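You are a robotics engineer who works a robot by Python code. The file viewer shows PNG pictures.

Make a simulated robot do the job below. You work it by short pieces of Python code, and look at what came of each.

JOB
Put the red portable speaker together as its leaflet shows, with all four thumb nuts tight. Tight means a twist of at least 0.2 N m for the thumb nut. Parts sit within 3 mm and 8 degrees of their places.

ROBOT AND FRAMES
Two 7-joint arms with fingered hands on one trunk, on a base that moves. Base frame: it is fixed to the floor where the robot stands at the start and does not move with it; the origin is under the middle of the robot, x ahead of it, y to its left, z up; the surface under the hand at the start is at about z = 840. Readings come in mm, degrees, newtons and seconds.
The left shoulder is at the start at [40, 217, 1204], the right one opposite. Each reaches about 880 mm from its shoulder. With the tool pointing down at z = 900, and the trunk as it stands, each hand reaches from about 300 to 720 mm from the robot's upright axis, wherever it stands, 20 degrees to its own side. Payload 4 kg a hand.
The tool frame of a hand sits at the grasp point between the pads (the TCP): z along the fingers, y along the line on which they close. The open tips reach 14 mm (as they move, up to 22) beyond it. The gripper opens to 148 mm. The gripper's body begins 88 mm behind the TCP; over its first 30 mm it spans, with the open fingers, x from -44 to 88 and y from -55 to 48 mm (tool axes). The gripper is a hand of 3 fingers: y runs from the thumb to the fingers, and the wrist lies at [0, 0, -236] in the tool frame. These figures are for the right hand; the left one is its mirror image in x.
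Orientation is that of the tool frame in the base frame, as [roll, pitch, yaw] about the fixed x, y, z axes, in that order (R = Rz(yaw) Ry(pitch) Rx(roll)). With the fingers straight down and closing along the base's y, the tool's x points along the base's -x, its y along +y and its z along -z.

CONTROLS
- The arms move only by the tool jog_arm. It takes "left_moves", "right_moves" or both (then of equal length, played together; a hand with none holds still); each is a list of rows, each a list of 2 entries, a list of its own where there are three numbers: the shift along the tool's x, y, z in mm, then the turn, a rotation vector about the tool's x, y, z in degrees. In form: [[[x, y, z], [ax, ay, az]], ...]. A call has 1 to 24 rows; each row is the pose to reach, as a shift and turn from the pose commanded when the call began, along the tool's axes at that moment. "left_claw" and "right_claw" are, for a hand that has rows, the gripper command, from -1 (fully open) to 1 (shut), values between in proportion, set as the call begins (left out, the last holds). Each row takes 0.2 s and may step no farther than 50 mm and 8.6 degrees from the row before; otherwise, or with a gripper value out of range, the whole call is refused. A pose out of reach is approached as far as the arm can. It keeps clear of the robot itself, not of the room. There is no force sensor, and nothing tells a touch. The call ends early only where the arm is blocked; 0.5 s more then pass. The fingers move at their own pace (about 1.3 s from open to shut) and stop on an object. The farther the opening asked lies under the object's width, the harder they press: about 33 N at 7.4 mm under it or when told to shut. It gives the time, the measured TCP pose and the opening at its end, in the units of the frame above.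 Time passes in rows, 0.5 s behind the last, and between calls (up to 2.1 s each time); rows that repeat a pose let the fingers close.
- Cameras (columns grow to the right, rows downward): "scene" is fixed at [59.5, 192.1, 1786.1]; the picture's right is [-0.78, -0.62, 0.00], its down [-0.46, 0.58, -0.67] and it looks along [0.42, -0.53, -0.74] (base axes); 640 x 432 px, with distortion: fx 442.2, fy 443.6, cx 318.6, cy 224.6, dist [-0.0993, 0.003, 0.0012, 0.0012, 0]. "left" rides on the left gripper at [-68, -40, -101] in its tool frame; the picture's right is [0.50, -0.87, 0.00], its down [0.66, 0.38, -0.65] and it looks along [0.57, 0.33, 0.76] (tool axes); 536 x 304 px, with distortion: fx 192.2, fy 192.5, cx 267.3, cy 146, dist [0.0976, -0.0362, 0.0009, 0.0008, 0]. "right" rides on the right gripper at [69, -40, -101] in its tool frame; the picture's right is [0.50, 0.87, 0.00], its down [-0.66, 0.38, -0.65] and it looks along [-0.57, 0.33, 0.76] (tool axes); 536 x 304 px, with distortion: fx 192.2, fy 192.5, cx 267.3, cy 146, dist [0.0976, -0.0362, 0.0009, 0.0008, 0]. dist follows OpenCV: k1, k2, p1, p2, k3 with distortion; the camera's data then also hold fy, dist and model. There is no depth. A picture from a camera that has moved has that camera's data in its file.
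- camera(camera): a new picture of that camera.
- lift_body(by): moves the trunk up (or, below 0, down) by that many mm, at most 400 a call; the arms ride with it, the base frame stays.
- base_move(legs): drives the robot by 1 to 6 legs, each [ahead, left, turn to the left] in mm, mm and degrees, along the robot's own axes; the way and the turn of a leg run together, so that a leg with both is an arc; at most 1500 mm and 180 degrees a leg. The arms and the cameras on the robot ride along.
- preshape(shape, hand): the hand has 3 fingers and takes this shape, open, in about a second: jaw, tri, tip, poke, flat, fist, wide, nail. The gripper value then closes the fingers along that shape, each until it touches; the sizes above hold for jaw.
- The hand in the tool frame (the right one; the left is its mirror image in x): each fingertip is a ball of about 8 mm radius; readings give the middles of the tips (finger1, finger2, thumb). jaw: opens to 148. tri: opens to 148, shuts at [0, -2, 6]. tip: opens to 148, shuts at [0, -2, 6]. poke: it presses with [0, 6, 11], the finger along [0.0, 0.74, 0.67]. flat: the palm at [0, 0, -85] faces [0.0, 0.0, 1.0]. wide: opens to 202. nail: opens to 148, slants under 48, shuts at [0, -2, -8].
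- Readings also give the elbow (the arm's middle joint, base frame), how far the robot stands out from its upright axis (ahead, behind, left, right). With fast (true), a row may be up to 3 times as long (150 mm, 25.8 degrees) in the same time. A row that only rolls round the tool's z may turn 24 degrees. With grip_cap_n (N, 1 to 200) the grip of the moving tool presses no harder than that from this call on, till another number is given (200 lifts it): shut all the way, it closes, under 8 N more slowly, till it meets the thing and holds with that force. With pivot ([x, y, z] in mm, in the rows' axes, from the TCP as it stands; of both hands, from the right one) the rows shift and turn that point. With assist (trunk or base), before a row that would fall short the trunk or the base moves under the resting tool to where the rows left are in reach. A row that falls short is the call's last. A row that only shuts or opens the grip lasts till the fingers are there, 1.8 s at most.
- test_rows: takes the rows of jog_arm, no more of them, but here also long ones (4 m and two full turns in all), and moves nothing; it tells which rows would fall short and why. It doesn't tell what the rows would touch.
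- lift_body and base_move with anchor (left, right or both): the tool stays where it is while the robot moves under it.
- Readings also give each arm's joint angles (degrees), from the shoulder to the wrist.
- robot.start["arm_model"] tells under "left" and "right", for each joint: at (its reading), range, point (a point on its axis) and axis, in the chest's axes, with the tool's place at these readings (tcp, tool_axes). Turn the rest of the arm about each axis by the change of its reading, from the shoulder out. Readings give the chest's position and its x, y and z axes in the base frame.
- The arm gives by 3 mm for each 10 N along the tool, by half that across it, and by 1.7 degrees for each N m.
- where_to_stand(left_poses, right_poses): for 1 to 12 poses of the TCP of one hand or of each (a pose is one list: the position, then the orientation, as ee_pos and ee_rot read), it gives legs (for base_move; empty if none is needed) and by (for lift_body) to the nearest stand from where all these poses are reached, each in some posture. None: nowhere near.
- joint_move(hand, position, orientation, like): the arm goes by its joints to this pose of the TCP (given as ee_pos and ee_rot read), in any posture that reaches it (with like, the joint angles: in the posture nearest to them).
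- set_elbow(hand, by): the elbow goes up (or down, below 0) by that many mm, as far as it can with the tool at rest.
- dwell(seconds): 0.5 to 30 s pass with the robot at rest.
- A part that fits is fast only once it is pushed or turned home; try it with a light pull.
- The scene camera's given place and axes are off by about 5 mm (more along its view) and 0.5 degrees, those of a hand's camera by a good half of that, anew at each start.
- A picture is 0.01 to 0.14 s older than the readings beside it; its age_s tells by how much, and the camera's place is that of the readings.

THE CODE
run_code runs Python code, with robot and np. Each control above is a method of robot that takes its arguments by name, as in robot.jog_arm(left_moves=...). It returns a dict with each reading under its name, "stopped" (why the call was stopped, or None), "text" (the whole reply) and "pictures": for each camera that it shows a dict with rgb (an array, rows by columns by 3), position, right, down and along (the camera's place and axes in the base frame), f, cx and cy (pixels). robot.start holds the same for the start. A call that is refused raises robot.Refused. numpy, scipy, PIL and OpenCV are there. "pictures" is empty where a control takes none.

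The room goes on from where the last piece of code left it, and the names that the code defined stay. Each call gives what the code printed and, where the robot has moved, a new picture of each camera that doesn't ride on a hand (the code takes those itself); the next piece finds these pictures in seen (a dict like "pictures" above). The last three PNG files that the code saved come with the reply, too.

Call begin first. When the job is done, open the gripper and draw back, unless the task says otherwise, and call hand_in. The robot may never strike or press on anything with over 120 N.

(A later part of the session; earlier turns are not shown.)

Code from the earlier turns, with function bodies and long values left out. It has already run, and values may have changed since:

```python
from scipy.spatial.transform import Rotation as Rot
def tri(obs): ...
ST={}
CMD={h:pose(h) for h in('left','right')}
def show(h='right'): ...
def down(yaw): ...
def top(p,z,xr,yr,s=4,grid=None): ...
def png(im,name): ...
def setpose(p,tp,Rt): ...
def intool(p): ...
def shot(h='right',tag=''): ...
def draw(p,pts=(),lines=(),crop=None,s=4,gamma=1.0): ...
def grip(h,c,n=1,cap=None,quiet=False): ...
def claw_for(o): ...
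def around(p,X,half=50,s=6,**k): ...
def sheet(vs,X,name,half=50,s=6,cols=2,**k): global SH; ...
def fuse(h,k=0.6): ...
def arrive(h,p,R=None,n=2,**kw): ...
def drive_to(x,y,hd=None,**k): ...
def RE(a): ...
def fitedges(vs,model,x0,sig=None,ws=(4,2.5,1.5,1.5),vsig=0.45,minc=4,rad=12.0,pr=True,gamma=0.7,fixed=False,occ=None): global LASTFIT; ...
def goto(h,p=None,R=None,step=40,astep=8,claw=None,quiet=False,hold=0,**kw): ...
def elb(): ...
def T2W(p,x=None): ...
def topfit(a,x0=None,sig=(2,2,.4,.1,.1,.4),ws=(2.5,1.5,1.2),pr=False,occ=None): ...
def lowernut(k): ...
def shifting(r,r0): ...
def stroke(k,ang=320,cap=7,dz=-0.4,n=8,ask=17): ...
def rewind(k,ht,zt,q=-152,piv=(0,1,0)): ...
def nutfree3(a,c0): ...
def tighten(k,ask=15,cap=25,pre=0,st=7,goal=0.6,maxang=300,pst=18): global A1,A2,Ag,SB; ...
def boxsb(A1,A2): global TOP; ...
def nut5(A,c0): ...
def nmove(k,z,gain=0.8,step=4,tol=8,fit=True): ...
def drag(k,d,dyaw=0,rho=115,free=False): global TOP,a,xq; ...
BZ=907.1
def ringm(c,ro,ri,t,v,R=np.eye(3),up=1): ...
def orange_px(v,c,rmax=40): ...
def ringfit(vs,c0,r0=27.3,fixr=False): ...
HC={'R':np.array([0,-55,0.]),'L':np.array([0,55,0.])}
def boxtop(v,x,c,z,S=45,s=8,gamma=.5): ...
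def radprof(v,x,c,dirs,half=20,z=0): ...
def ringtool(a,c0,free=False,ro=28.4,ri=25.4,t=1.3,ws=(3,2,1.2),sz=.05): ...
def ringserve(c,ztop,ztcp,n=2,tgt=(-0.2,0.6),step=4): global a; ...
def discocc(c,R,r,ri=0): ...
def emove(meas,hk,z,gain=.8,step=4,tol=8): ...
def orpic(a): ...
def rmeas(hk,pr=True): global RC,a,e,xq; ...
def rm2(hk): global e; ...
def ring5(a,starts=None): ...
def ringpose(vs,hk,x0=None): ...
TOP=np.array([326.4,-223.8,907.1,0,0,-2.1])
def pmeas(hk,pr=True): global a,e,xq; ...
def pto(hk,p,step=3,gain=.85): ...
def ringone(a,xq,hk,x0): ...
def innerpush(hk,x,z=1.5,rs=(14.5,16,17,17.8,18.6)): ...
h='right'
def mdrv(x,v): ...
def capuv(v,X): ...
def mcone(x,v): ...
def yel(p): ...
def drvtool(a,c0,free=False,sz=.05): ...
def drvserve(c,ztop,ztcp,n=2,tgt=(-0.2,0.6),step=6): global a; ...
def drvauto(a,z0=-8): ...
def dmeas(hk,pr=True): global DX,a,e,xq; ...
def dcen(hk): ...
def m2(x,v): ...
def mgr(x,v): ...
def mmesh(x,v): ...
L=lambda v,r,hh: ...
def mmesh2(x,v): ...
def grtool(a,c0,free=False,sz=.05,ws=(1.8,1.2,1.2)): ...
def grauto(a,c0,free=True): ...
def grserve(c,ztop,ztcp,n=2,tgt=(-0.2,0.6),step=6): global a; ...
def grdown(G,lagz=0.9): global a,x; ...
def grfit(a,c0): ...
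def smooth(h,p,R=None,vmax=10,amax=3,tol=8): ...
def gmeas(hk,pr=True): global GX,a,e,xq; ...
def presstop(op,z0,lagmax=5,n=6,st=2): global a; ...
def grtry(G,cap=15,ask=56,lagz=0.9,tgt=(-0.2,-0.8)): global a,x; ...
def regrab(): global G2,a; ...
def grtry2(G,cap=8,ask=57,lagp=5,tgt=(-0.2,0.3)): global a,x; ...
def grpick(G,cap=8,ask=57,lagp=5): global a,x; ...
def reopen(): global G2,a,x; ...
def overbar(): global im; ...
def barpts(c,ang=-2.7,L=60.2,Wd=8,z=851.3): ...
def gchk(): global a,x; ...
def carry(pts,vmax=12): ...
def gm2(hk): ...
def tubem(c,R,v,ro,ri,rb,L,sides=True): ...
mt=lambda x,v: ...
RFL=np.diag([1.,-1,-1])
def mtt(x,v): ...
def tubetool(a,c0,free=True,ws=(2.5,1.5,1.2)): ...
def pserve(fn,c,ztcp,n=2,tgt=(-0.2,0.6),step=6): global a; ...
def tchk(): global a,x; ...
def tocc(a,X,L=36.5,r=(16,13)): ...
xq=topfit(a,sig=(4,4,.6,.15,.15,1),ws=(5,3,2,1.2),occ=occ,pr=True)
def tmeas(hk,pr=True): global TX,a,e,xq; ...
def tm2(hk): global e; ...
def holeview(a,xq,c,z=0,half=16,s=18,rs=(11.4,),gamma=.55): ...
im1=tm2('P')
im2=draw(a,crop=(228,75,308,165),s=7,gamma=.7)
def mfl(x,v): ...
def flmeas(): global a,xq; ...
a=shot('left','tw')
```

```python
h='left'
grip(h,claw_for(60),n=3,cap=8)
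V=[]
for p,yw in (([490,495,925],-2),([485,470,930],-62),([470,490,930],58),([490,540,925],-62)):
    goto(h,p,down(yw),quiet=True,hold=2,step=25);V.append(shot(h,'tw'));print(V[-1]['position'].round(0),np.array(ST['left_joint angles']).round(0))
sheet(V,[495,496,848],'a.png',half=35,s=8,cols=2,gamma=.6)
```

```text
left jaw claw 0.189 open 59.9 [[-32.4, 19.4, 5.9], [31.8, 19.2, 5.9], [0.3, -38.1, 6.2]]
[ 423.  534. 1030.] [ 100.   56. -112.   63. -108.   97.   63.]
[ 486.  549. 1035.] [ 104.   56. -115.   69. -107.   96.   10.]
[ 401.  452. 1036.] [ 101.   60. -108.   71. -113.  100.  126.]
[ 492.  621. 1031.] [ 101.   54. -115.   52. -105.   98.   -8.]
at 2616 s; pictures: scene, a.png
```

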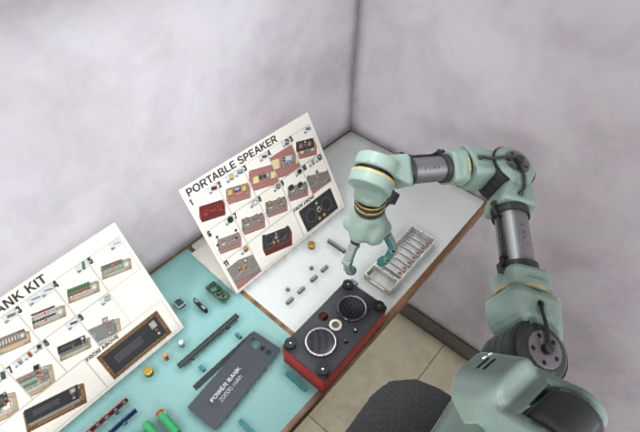

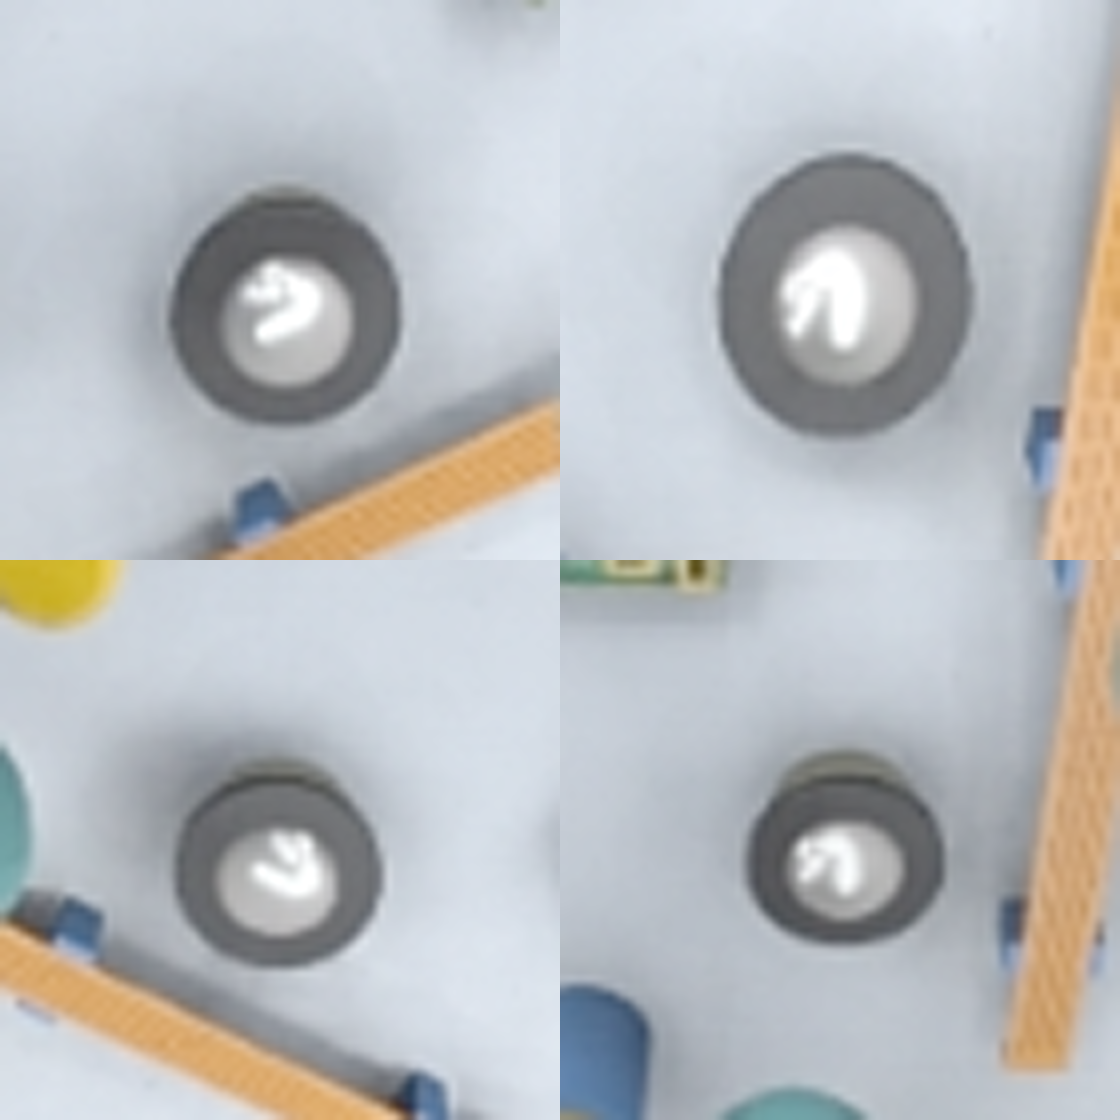

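```python
def twm(c,R,v,ro,rd,rb,L,tf=2.0,body=True):
    u=(v['position']-c)@R;az=np.arctan2(u[1],u[0]);s=np.linspace(-1.2,1.2,14)
    f=lambda r,an,z:np.c_[r*np.cos(an),r*np.sin(an),z+0*an]@R.T+c
    C=[f(ro,az+np.pi+s*1.3,0),f(ro,az+s*1.25,-tf),f(rd,az+s*1.2,0)]
    if body and np.hypot(u[0],u[1])/u[2]*(L-tf)>ro-rb+1.0: C.append(f(rb,az+s*.45,-L))
    return C
obs=[(V[0],np.array(SH['o'][0])+np.array([286,312])/8),(V[1],np.array(SH['o'][1])+np.array([286,297])/8),(V[2],np.array(SH['o'][2])+np.array([279,312])/8),(V[3],np.array(SH['o'][3])+np.array([286,301])/8)]
X,er=tri(obs);print(X,er)
mw=lambda x,v:twm(x[:3],np.eye(3),v,*x[3:8])
x,vv=fitedges(V,mw,[*X,13.5,7.8,10.6,13,2],sig=(3,3,3,1,1,.3,3,1),ws=(2,1.2,1.2),minc=4)
TW=x.copy()
ims=[around(v,x[:3],25,8,gamma=.7,lines=mw(x,v))[0] for v in vv];png(np.hstack(ims),'a.png')
png(np.hstack([top(v,z,(420,560),(420,570),s=3.5,grid=20) for v,z in ((V[0],851),(V[2],851),(V[3],851))]),'b.png')
```

```text
[495.6 496.  853.3] [0.5, 0.2, 0.2, 0.3]
fit [495.36 495.7  854.46  13.84   7.51  10.5   14.08   2.85] sd [0.27 0.27 0.64 0.08 0.08 0.25 0.6  0.39] n 204 med px 0.10
at 2616 s; pictures: a.png, b.png
```

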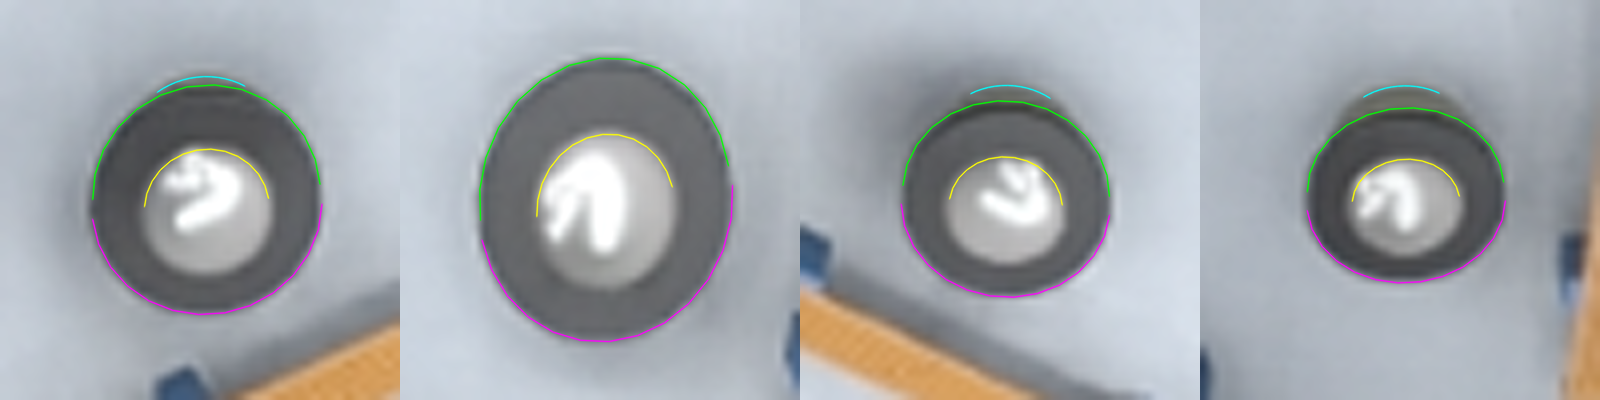

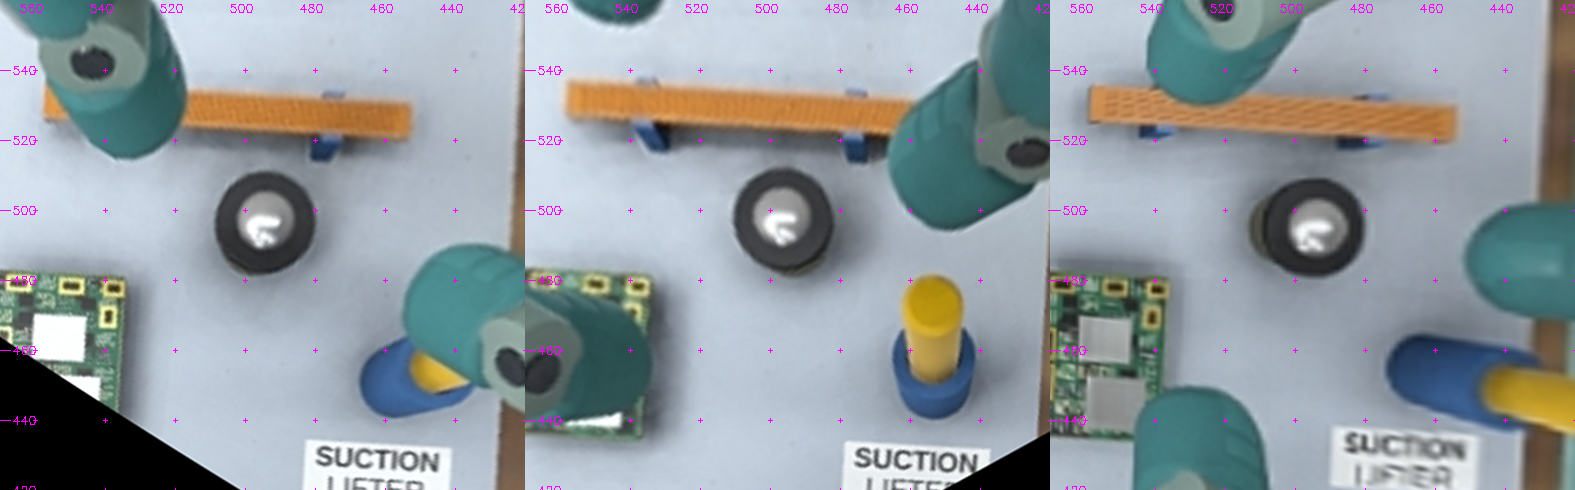

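```python
def mtw(x,v): return twm(x[:3],Rot.from_rotvec(np.radians([x[3],x[4],0])).as_matrix()@RFL,v,13.84,7.51,10.5,14.2,2.8)
def twtool(a,c0,free=True,ws=(2.5,1.5,1.2)):
    pt=intool(a);c0=np.r_[c0,0,0][:5]
    x,_=fitedges([pt],mtw,c0,sig=(3,3,*((3,6,6) if free else (.05,.05,.05))),ws=ws,rad=8.0,pr=False,minc=4)
    return x,draw(pt,lines=mtw(x,pt),crop=(218,85,318,185),s=6,gamma=.6),LASTFIT['n']
a=arrive(h,[TW[0],TW[1],925],down(-30),step=20)
grip(h,claw_for(38),n=2,cap=4)
x,im1=pserve(twtool,TW,900,tgt=(0.2,0.6),step=10);x,im1=pserve(twtool,TW,875,tgt=(0.2,0.6))
print(twtool(a,x)[0],a['tp']+a['tR']@twtool(a,x)[0][:3])
png(draw(a,s=2,gamma=.8),'a.png');png(im1,'b.png')
```

```text
arrive left [496.  495.8 924.6] err [ 0.7  0.1 -0.4] [-0.1 -0.4 -0.1] q [ 100.   55. -111.   61. -108.   97.   35.]
left jaw claw 0.486 open 38.7 [[-22.8, 13.0, 5.2], [23.1, 12.4, 5.8], [-0.5, -27.2, 6.1]]
part in tool [ 0.4  0.5 45.6] n 52 tcp [494.5 495.8 900. ] lag [-1.  -0.3 -0.3] tips [[-23.8, 13.5, 5.7], [23.1, 12.4, 5.8], [-0.5, -27.2, 6.1]]
part in tool [-0.   0.3 20.8] n 55 tcp [495.3 495.4 875.2] lag [-0.5 -0.1 -0.5] tips [[-23.8, 13.5, 5.7], [23.1, 12.4, 5.8], [-0.5, -27.2, 6.1]]
[-0.2  0.2 20.1  0.2 -1.2] [495.2 495.4 855.1]
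at 2624 s; pictures: scene, a.png, b.png
```

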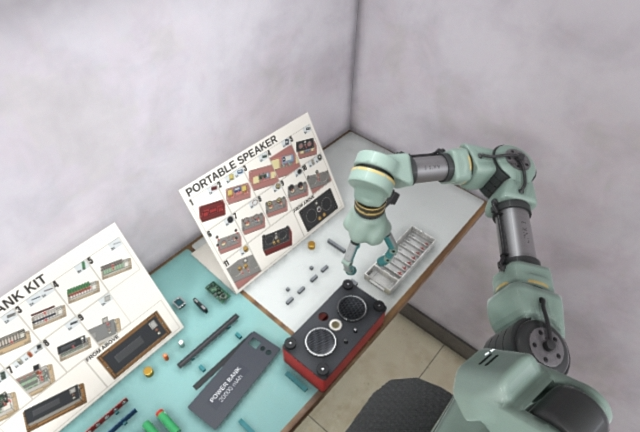

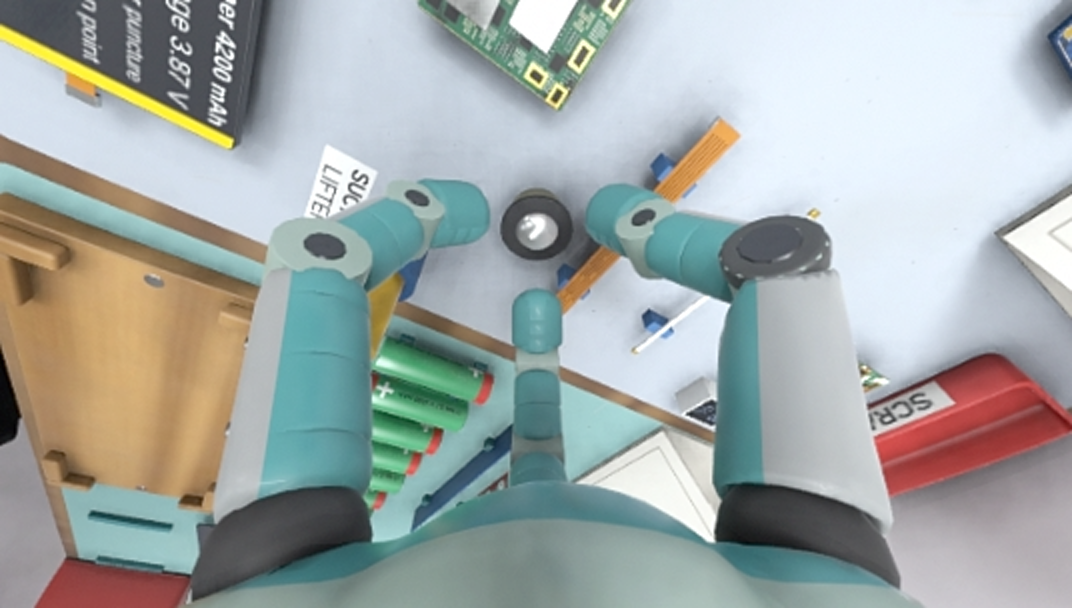

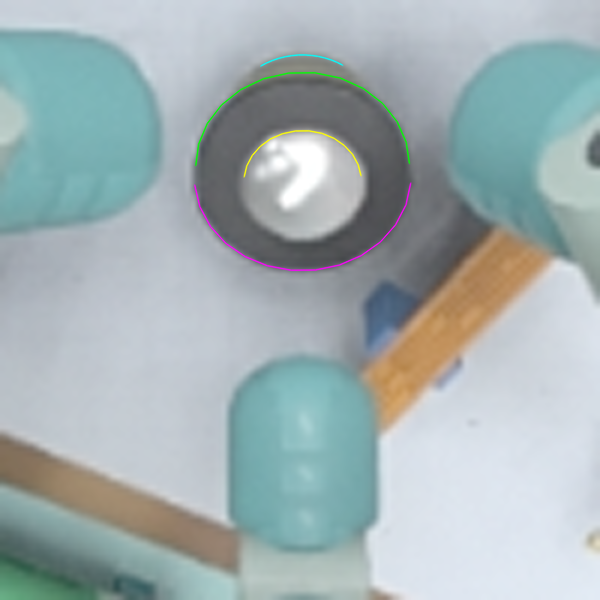

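```python
grip(h,claw_for(34),n=2,cap=4)
x,im1=pserve(twtool,TW,865,tgt=(0.2,0.6),n=1);x,im1=pserve(twtool,TW,858.2,tgt=(0.2,0.6),step=3)
x,im1,m=twtool(a,x);print(x,m)
def wchk():
    global a,x
    a=shot(h);x,im,m=twtool(a,x,ws=(2,1.2,1.2));print('tcp',a['tp'].round(1),x.round(2),m,a['tips'].tolist(),a['opening']);return im
grip(h,claw_for(22),n=3,cap=4);im2=wchk()
for i in range(3):
    goto(h,CMD[h][0]+[0,0,1.7],quiet=True);im3=wchk()
png(np.hstack([im1,im2,im3]),'a.png')
```

```text
left jaw claw 0.541 open 33.3 [[-20.5, 11.6, 5.5], [22.1, 12.0, 6.3], [-0.6, -26.0, 6.4]]
part in tool [ 0.3  0.7 12.2] n 54 tcp [495.5 496.6 866.6] lag [-0.2  0.9  0.1] tips [[-20.5, 11.6, 5.5], [22.1, 12.0, 6.3], [-0.6, -26.0, 6.4]]
part in tool [0.1 0.4 3.6] n 53 tcp [495.4 495.8 858.1] lag [-0.4 -0.4 -0.6] tips [[-20.5, 11.6, 5.5], [22.1, 12.0, 6.3], [-0.6, -26.0, 6.4]]
[-0.2  0.2  2.8 -0.  -0.9] 54
left jaw claw 0.703 open 24.0 [[-16.8, 9.8, 6.8], [17.8, 10.2, 6.2], [-0.7, -19.4, 6.4]]
tcp [495.4 495.8 857.9] [ 0.7  0.4  1.4  0.8 -3.4] 44 [[-16.8, 9.8, 6.8], [17.8, 10.2, 6.2], [-0.7, -19.4, 6.4]] 24.0
tcp [495.4 496.2 858.9] [ 0.8  0.4  1.5  0.9 -4.6] 50 [[-16.8, 9.8, 6.8], [17.8, 10.2, 6.2], [-0.7, -19.4, 6.4]] 23.9
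tcp [495.2 497.1 861.5] [ 0.7  0.5  1.6  1.4 -4.4] 50 [[-16.8, 9.8, 6.8], [17.8, 10.2, 6.2], [-0.7, -19.4, 6.4]] 23.9
tcp [494.9 496.1 862.8] [ 0.7  0.3  1.4  1.1 -4.7] 49 [[-16.8, 9.8, 6.8], [17.8, 10.2, 6.2], [-0.7, -19.4, 6.4]] 23.9
at 2630 s; pictures: scene, a.png
```

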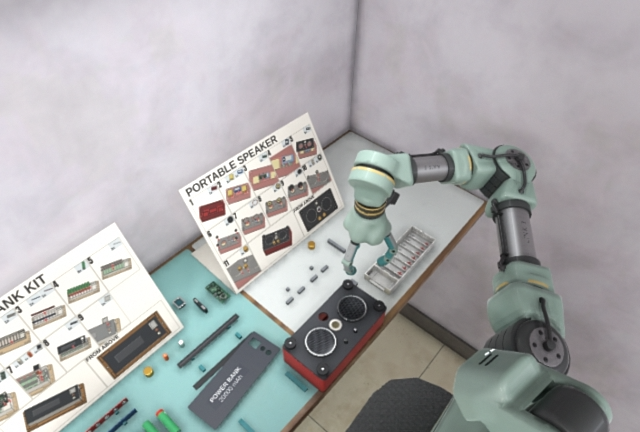

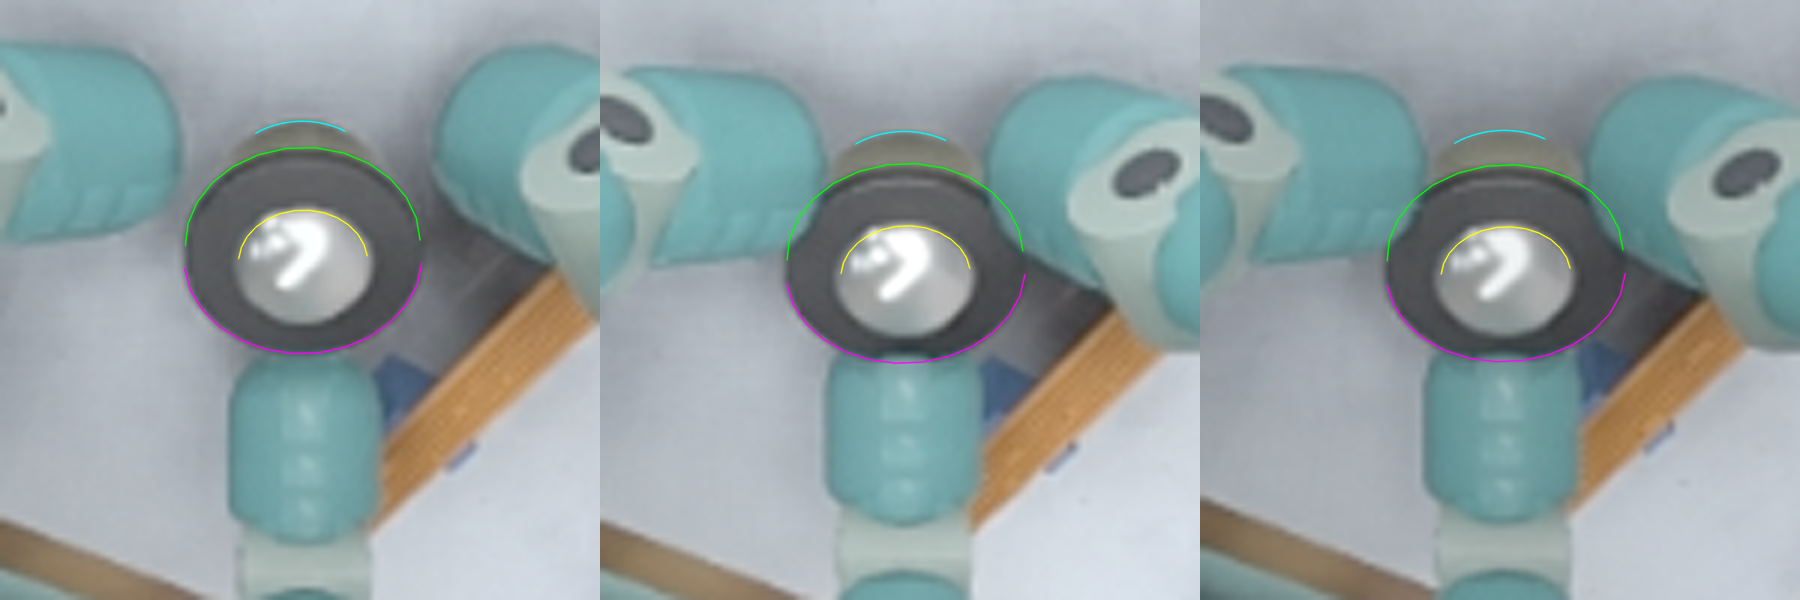

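```python
smooth(h,[495.4,495.8,880],vmax=4);wchk()
smooth(h,[495.4,495.8,950],vmax=10);wchk()
x_ref=x.copy()
W=T2W(HC['T'],TOP)
for p,yw in (([440,380,955],-45),([400,130,955],-70),([385,-100,955],-92),([W[0],W[1],950],-92)):
    smooth(h,p,down(yw),vmax=18);im=wchk();print(np.array(ST['left_joint angles']).round(0))
    if x[2]>x_ref[2]+2.5: print('SLIP');break
show('right')
png(draw(a,s=2,gamma=.7),'a.png');png(im,'b.png')
```

```text
tcp [495.1 495.9 879.8] [ 0.9  0.5  1.7  2.6 -5.1] 50 [[-16.4, 8.9, 5.0], [17.8, 10.2, 6.2], [-0.7, -19.4, 6.4]] 23.7
tcp [496.1 497.5 950. ] [ 0.6  0.3  2.1  0.2 -3.7] 51 [[-17.3, 10.2, 6.7], [17.7, 9.4, 4.9], [0.2, -20.0, 5.7]] 24.3
tcp [438.6 380.1 954.6] [ 0.6  0.   1.7  1.3 -4.4] 47 [[-17.0, 8.6, 5.7], [17.4, 9.8, 4.8], [0.2, -20.0, 5.7]] 24.4
[ 106.   60. -109.   94. -114.  101.   46.]
tcp [399.9 128.5 953.4] [ 0.8  0.2  1.5  1.7 -4.9] 49 [[-16.2, 10.4, 5.7], [18.3, 9.8, 5.0], [0.2, -20.0, 5.7]] 24.4
[ 102.   35. -103.  111. -112.   96.   66.]
tcp [ 384.6 -100.6  953.9] [ 0.2 -0.2 -0.2  7.2 -5.8] 51 [[-16.2, 10.4, 5.7], [18.2, 9.0, 4.7], [-0.3, -18.9, 6.3]] 24.0
[ 100.    0.  -99.   91. -109.   96.   58.]
tcp [ 364.4 -226.   949.6] [  0.8   0.3  -0.2   7.3 -11.3] 51 [[-15.5, 10.0, 5.4], [17.3, 9.9, 5.7], [-0.3, -18.9, 6.3]] 23.1
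[  99.  -20.  -99.   69. -108.   98.   55.]
t=2652.5 right pos [ 343.8 -335.9 1029.4] rot [ 179.8   -0.1 -121.8] open 59.6 q [ 106.   64.  -91.  120. -119.  122.   47.] elb [ 164. -544. 1222.] stopped None
at 2652 s; pictures: scene, a.png, b.png
```

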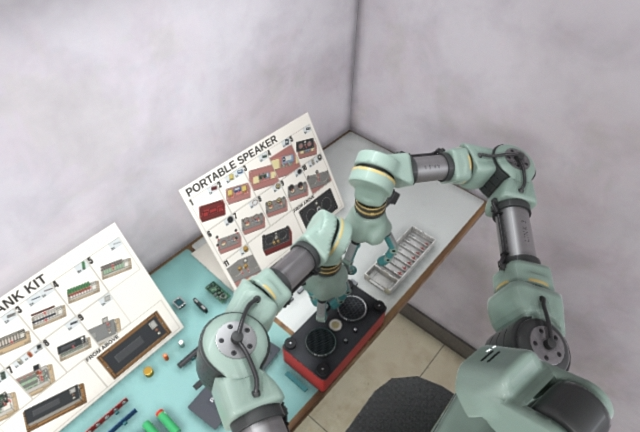

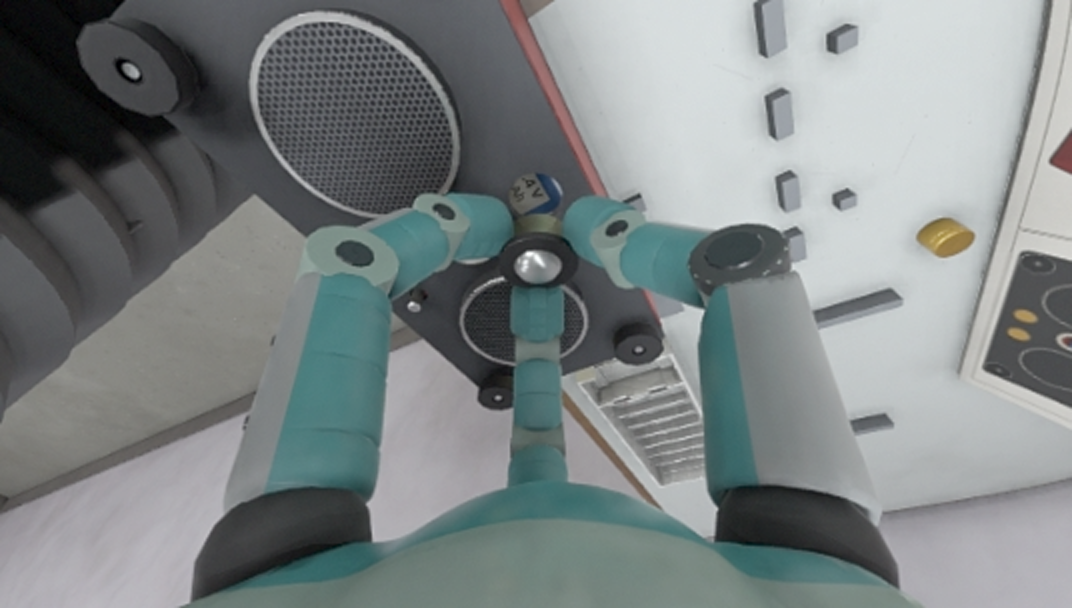

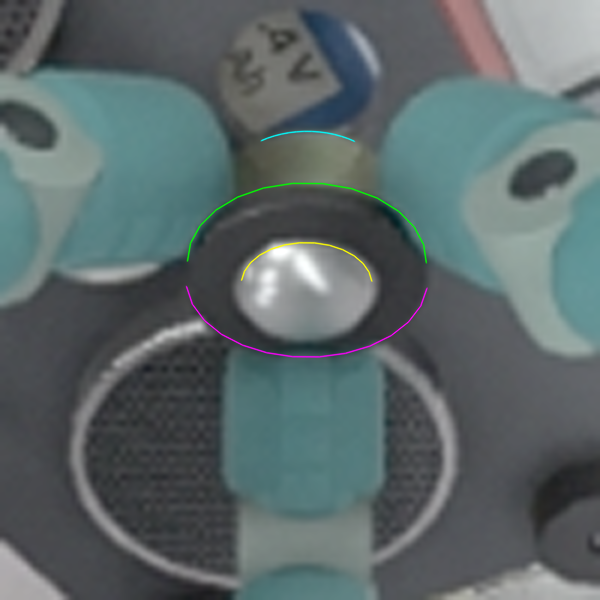

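```python
goto('right',[340,-500,1035],quiet=True,step=25);show('right');print(elb())
png(top(a,839.5,(385,580),(-400,-110),s=3.5,grid=20),'a.png')
```

```text
t=2655.1 right pos [ 344.3 -498.3 1035.1] rot [ 179.8   -0.1 -121.8] open 59.6 q [ 113.   79.  -98.  103. -129.  130.   10.] elb [  84. -585. 1207.] stopped None
296
at 2655 s; pictures: scene, a.png
```

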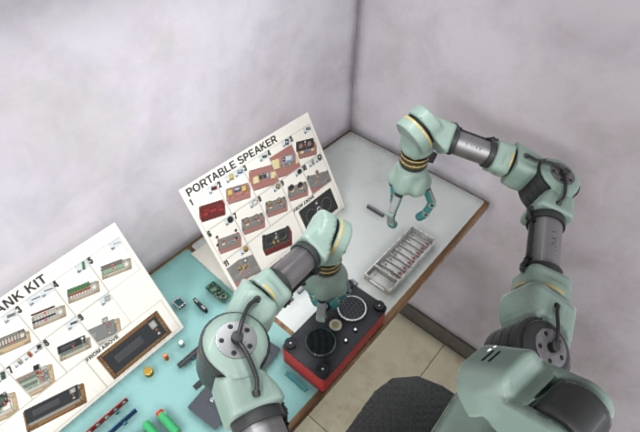

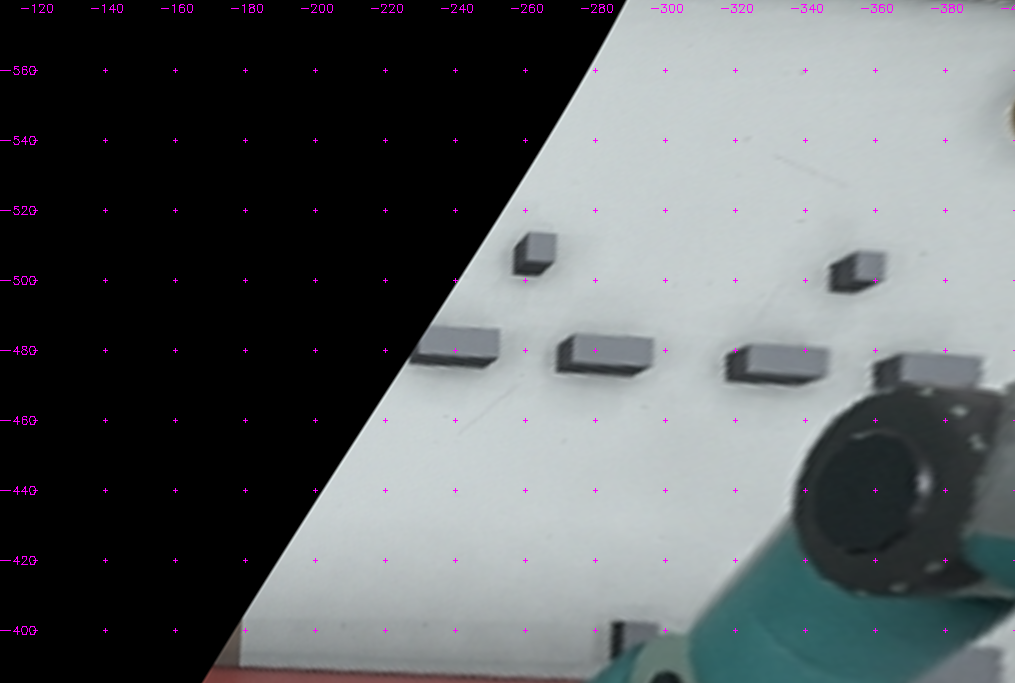

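```python
smooth(h,[442,-203,945],vmax=12);wchk()
smooth(h,[442,-203,872],vmax=10);wchk();fuse(h,.8)
smooth(h,[442,-203,859],vmax=4);wchk()
for i in range(5):
    goto(h,CMD[h][0]+[0,0,-1.3],quiet=True,tol=20);im1=wchk();print((a['tp']-CMD[h][0]).round(1))
    if (a['tp']-CMD[h][0])[2]>1.0 or a['tp'][2]<855.2: break
grip(h,claw_for(29),n=2,cap=4);grip(h,claw_for(38),n=2,cap=4)
a=shot(h);x,im2,m=twtool(a,[0,0,1.5,0,0]);print(x,m);TW2=a['tp']+a['tR']@x[:3];print(TW2)
png(np.hstack([im1,im2]),'a.png')
```

```text
tcp [ 441.9 -202.4  943.3] [  0.6   0.3  -0.3   5.7 -10.6] 53 [[-16.1, 9.6, 5.8], [17.1, 8.8, 5.1], [-0.3, -18.9, 6.3]] 23.7
tcp [ 441.9 -203.6  871.2] [  0.5   0.2  -0.6   6.  -11. ] 54 [[-16.1, 9.6, 5.8], [16.9, 9.6, 5.3], [-0.3, -18.9, 6.3]] 23.7
tcp [ 441.7 -202.3  858.8] [  0.3   0.2  -0.9   5.9 -11.4] 53 [[-16.1, 9.6, 5.8], [16.9, 9.6, 5.3], [-0.3, -18.9, 6.3]] 23.7
tcp [ 443.5 -202.1  857.4] [  0.3   0.2  -0.9   5.9 -11.3] 53 [[-16.1, 9.6, 5.8], [16.9, 9.6, 5.3], [-0.3, -18.9, 6.3]] 23.7
[ 1.5  0.9 -0.3]
tcp [ 443.  -202.4  856.1] [  0.3   0.2  -0.8   5.9 -11.3] 53 [[-16.1, 9.6, 5.8], [16.9, 9.6, 5.3], [-0.3, -18.9, 6.3]] 23.7
[ 1.   0.6 -0.3]
tcp [ 442.7 -202.   855.2] [  0.2   0.1  -1.1   5.4 -10.8] 53 [[-16.1, 9.6, 5.8], [16.9, 9.6, 5.3], [-0.4, -18.1, 6.2]] 23.7
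[0.7 1.  0.1]
left jaw claw 0.608 open 27.3 [[-18.7, 9.4, 5.7], [18.5, 11.6, 5.4], [0.3, -20.5, 6.4]]
left jaw claw 0.486 open 38.0 [[-23.1, 12.8, 6.6], [23.3, 12.8, 5.7], [0.4, -27.9, 5.6]]
[-1.3 -0.8  0.3 -1.1 -0.7] 56
[ 443.5 -200.8  854.8]
at 2667 s; pictures: scene, a.png
```

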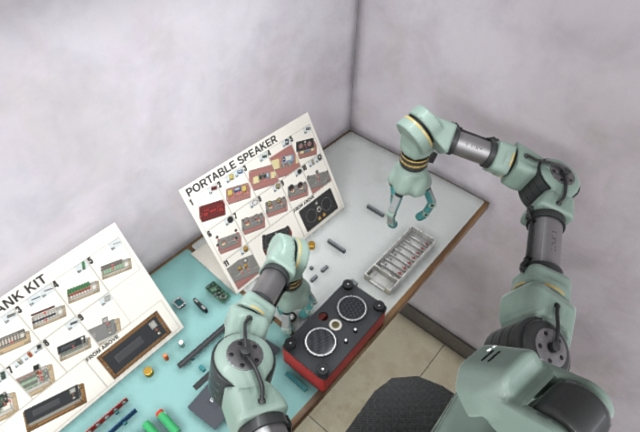

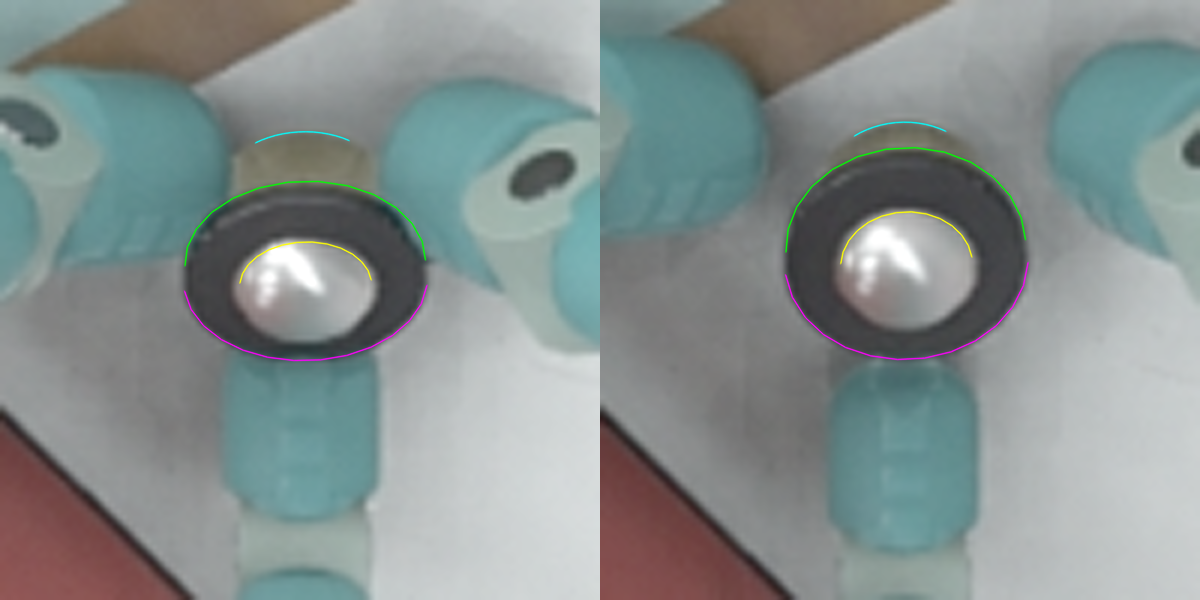

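```python
smooth(h,[443,-202,960],vmax=20)
goto(h,[480,0,970],down(-40),quiet=True);grip(h,claw_for(60),n=2,cap=5)
V=[]
for p,yw in (([560,105,930],28),([585,105,900],28),([575,105,905],-32)):
    goto(h,p,down(yw),quiet=True,hold=2,step=25);V.append(shot(h,'k2'));print(V[-1]['position'].round(0),np.array(ST['left_joint angles']).round(0))
    if len(V)==1: break
png(draw(V[0],s=2,gamma=.8),'a.png');png(top(V[0],845,(520,700),(10,200),s=4,grid=20),'b.png')
```

```text
left jaw claw 0.189 open 60.3 [[-32.7, 18.8, 6.0], [32.8, 18.9, 5.6], [-0.2, -37.8, 6.0]]
[ 482.  108. 1037.] [  94.   17.  -98.   63. -116.  103.  131.]
at 2676 s; pictures: scene, a.png, b.png
```

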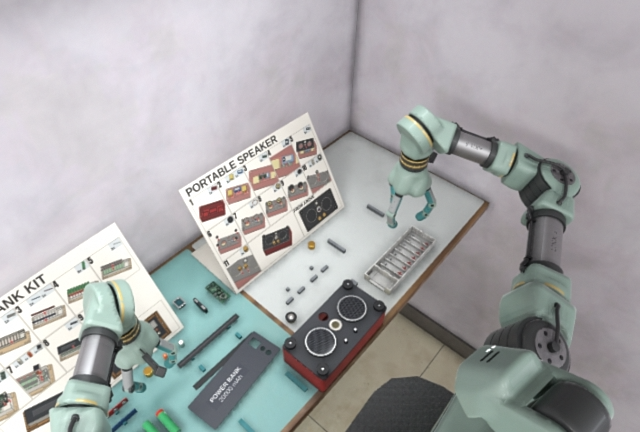

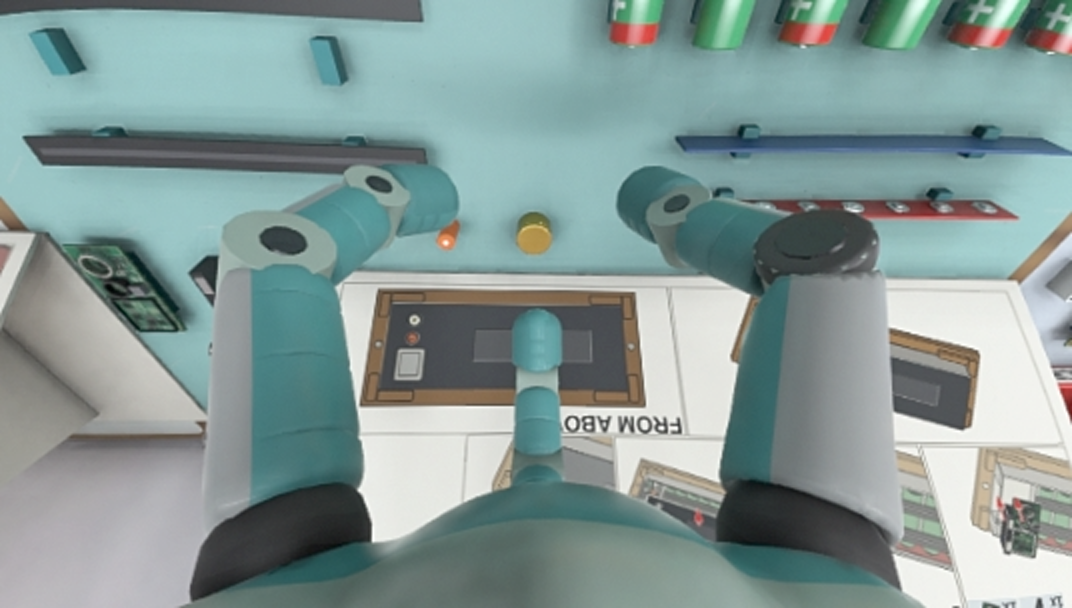

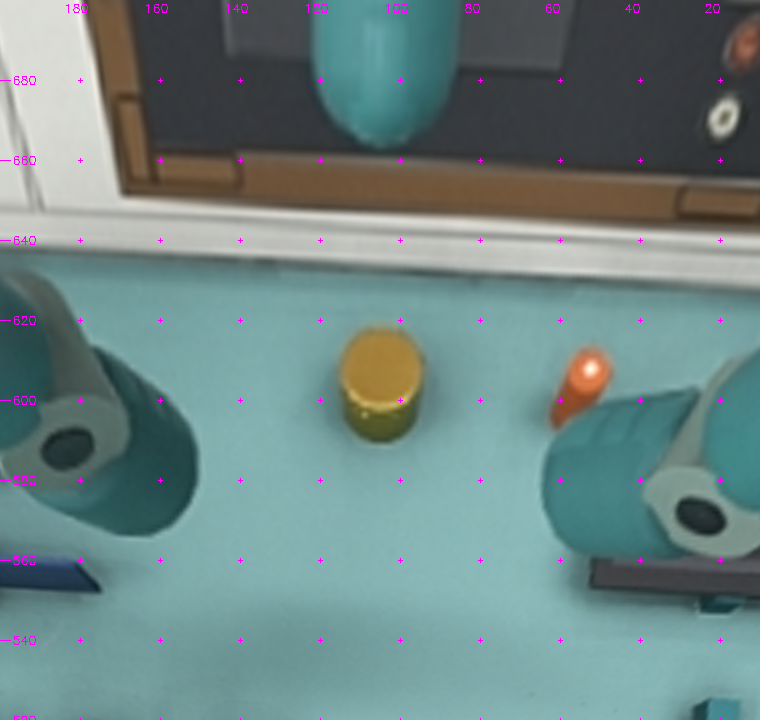

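```python
grip(h,claw_for(40),n=2,cap=5)
for p,yw in (([590,105,895],28),([600,105,895],-32),([595,105,900],-75)):
    goto(h,p,down(yw),quiet=True,hold=2,step=20);V.append(shot(h,'k2'));print(V[-1]['position'].round(0),np.array(ST['left_joint angles']).round(0))
def knm(c,R,v,r,L,rb=None):
    rb=r if rb is None else rb
    u=(v['position']-c)@R;az=np.arctan2(u[1],u[0]);D=np.hypot(u[0],u[1]);s=np.linspace(-1.2,1.2,14)
    f=lambda r,an,z:np.c_[r*np.cos(an),r*np.sin(an),z+0*an]@R.T+c
    C=[f(r,az+np.pi+s*1.3,0),f(rb,az+s*1.1,-L)]
    for sg in(-1,1):
        an=az+sg*np.arccos(r/D);C.append(f(np.linspace(r,rb,7),np.full(7,an),np.linspace(-1,-L+1,7)))
    return C
def satpic(p):
    im=np.asarray(p['rgb']).astype(float);g=np.clip(128+255*((im[...,0]+im[...,1])/2-im[...,2])/(im.mean(2)+25)*.6,0,255);q=dict(p);q['rgb']=np.dstack([g]*3);return q
mk=lambda x,v:knm(x[:3],np.eye(3),v,*x[3:6])
x,vv=fitedges(V,mk,[601.5,105,855,9.7,16,9.7],sig=(3,3,3,1,2,1),ws=(2.5,1.5,1.2),minc=4)
K2=x.copy()
ims=[around(v,x[:3]-[0,0,6],22,9,gamma=.7)[0] for v in vv];ims2=[around(v,x[:3]-[0,0,6],22,9,gamma=.7,lines=mk(x,v))[0] for v in vv];png(np.vstack([np.hstack(ims),np.hstack(ims2)]),'a.png')
```

```text
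left jaw claw 0.459 open 39.0 [[-24.4, 13.6, 6.2], [23.0, 14.2, 6.1], [0.0, -28.3, 5.6]]
[ 513.  107. 1003.] [  90.   11.  -99.   48. -115.  100.  123.]
[ 563.  174. 1003.] [  91.    8. -104.   42. -109.   98.   60.]
[ 614.  183. 1007.] [  92.   10. -106.   46. -107.   96.   20.]
fit [601.25 105.01 855.43   9.37  14.72   9.77] sd [0.31 0.28 0.66 0.09 0.35 0.1 ] n 164 med px 0.18
at 2683 s; pictures: scene, a.png
```

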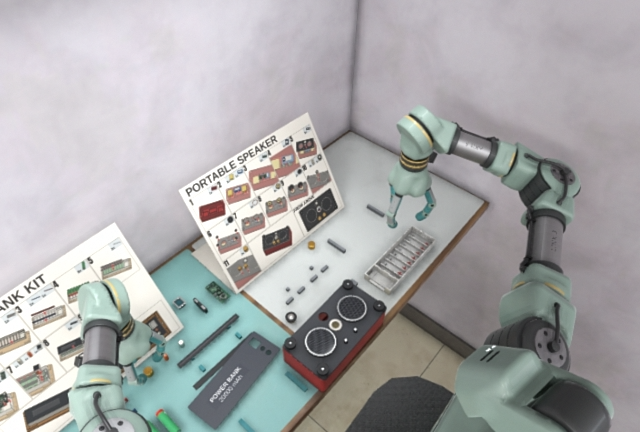

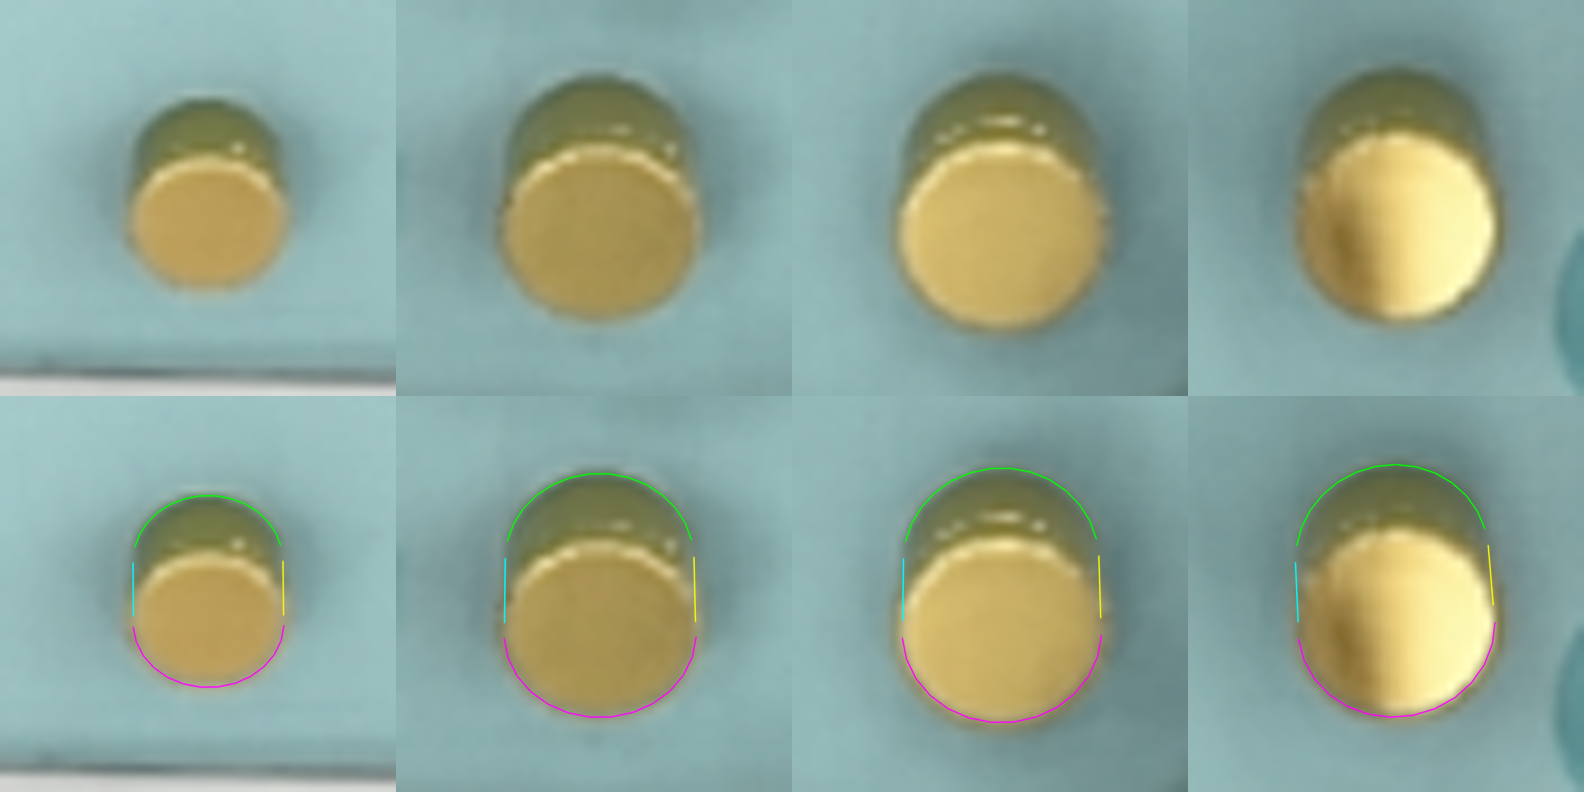

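```python
def mkt(x,v): return knm(x[:3],Rot.from_rotvec(np.radians([x[3],x[4],0])).as_matrix()@RFL,v,9.6,14.9,9.85)
def kntool(a,c0,free=True,ws=(2.5,1.5,1.2)):
    pt=intool(a);c0=np.r_[c0,0,0][:5]
    x,_=fitedges([pt],mkt,c0,sig=(3,3,*((1.5,4,4) if free else (.05,.05,.05))),ws=ws,rad=8.0,pr=False,minc=4)
    return x,draw(pt,lines=mkt(x,pt),crop=(228,95,308,175),s=7,gamma=.6),LASTFIT['n']
def kchk():
    global a,x
    a=shot(h);x,im,m=kntool(a,x,ws=(2,1.2,1.2));print('tcp',a['tp'].round(1),x.round(2),m,a['tips'].tolist(),a['opening']);return im
a=arrive(h,[K2[0],K2[1],885],down(-32),step=10)
grip(h,claw_for(32),n=2,cap=5)
x,im1=pserve(kntool,K2,872,tgt=(0.2,0.6),n=1);x,im1=pserve(kntool,K2,857,tgt=(0.2,0.6),step=4)
grip(h,claw_for(13),n=3,cap=6);im2=kchk()
smooth(h,CMD[h][0]+[0,0,6],vmax=2);im3=kchk()
png(np.hstack([im1,im2,im3]),'a.png')
```

```text
arrive left [601.5 104.5 885. ] err [ 0.2 -0.5 -0. ] [-0.   0.1  0.2] q [  90.    8. -104.   42. -109.   96.   61.]
left jaw claw 0.568 open 33.5 [[-20.5, 11.5, 4.2], [20.4, 11.0, 5.3], [0.1, -23.5, 5.9]]
part in tool [ 0.7  0.4 18.4] n 41 tcp [601.8 105.3 873.8] lag [ 0.3 -0.2  0.5] tips [[-20.7, 11.2, 6.9], [21.4, 12.3, 6.4], [0.1, -23.5, 5.9]]
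part in tool [ 0.3 -0.1  1.2] n 42 tcp [602.3 105.  856.6] lag [0.2 0.1 0.8] tips [[-20.7, 11.2, 6.9], [21.4, 12.3, 6.4], [0.1, -23.5, 5.9]]
left jaw claw 0.824 open 17.5 [[-14.2, 8.0, 5.3], [12.5, 8.4, 6.1], [0.4, -17.2, 6.1]]
tcp [602.3 105.  856.6] [-0.1 -0.9  1.8 -1.4 -0.6] 26 [[-14.2, 8.0, 5.3], [12.5, 8.4, 6.1], [0.4, -17.2, 6.1]] 17.5
tcp [601.6 105.1 862. ] [-0.2 -1.1  1.8 -2.2  0.2] 26 [[-14.2, 8.0, 5.3], [12.6, 7.3, 4.8], [0.4, -17.2, 6.1]] 18.0
at 2692 s; pictures: scene, a.png
```

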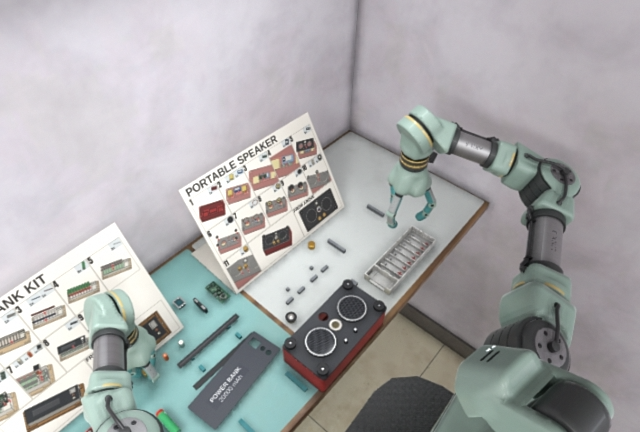

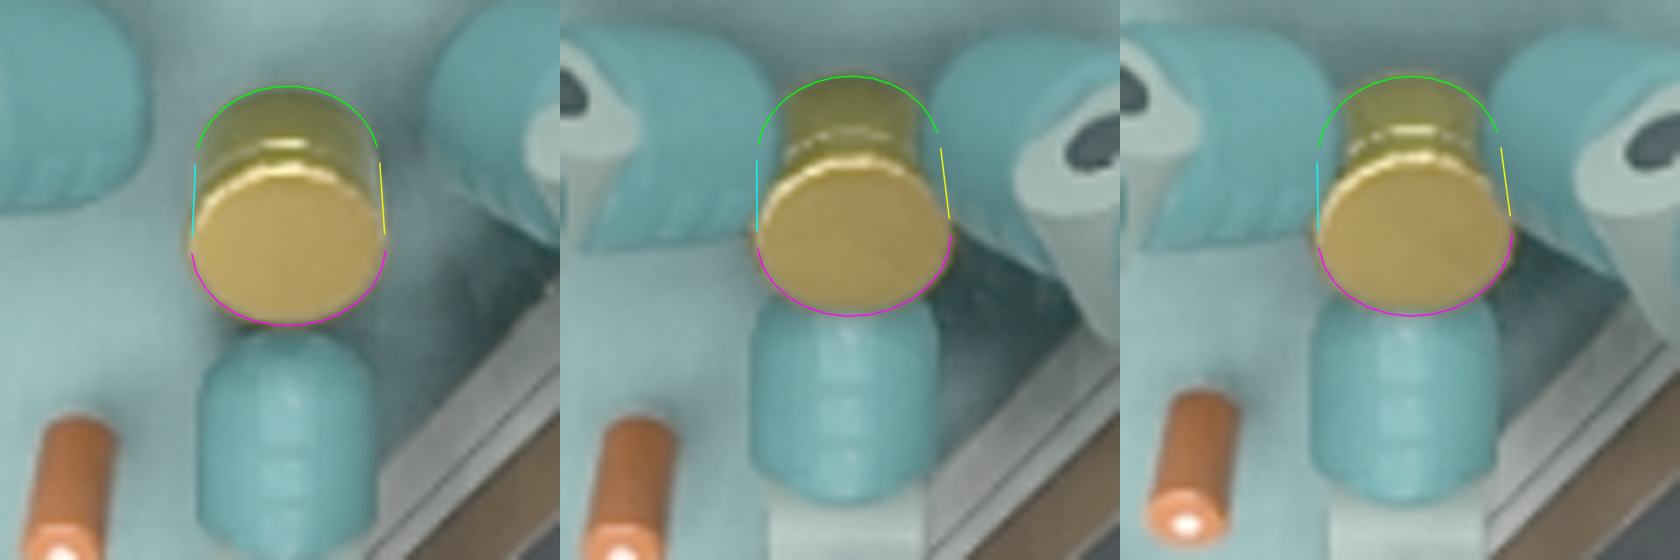

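```python
smooth(h,[598,105,905],vmax=8);kchk()
smooth(h,[345,-12,905],down(-62),vmax=20);kchk();fuse(h,.8)
png(top(a,839.5,(270,420),(-100,70),s=4,grid=20),'a.png')
```

```text
tcp [596.6 105.  905.7] [ 0.1 -1.3  1.6 -3.4 -0.3] 23 [[-13.3, 6.7, 5.5], [13.2, 6.2, 5.5], [0.4, -17.2, 6.1]] 17.2
tcp [344.8 -12.2 904.5] [-0.1 -0.3  2.8 -1.4  4.5] 24 [[-13.3, 6.7, 5.5], [13.7, 7.2, 5.4], [0.4, -17.2, 6.1]] 17.2
at 2700 s; pictures: scene, a.png
```

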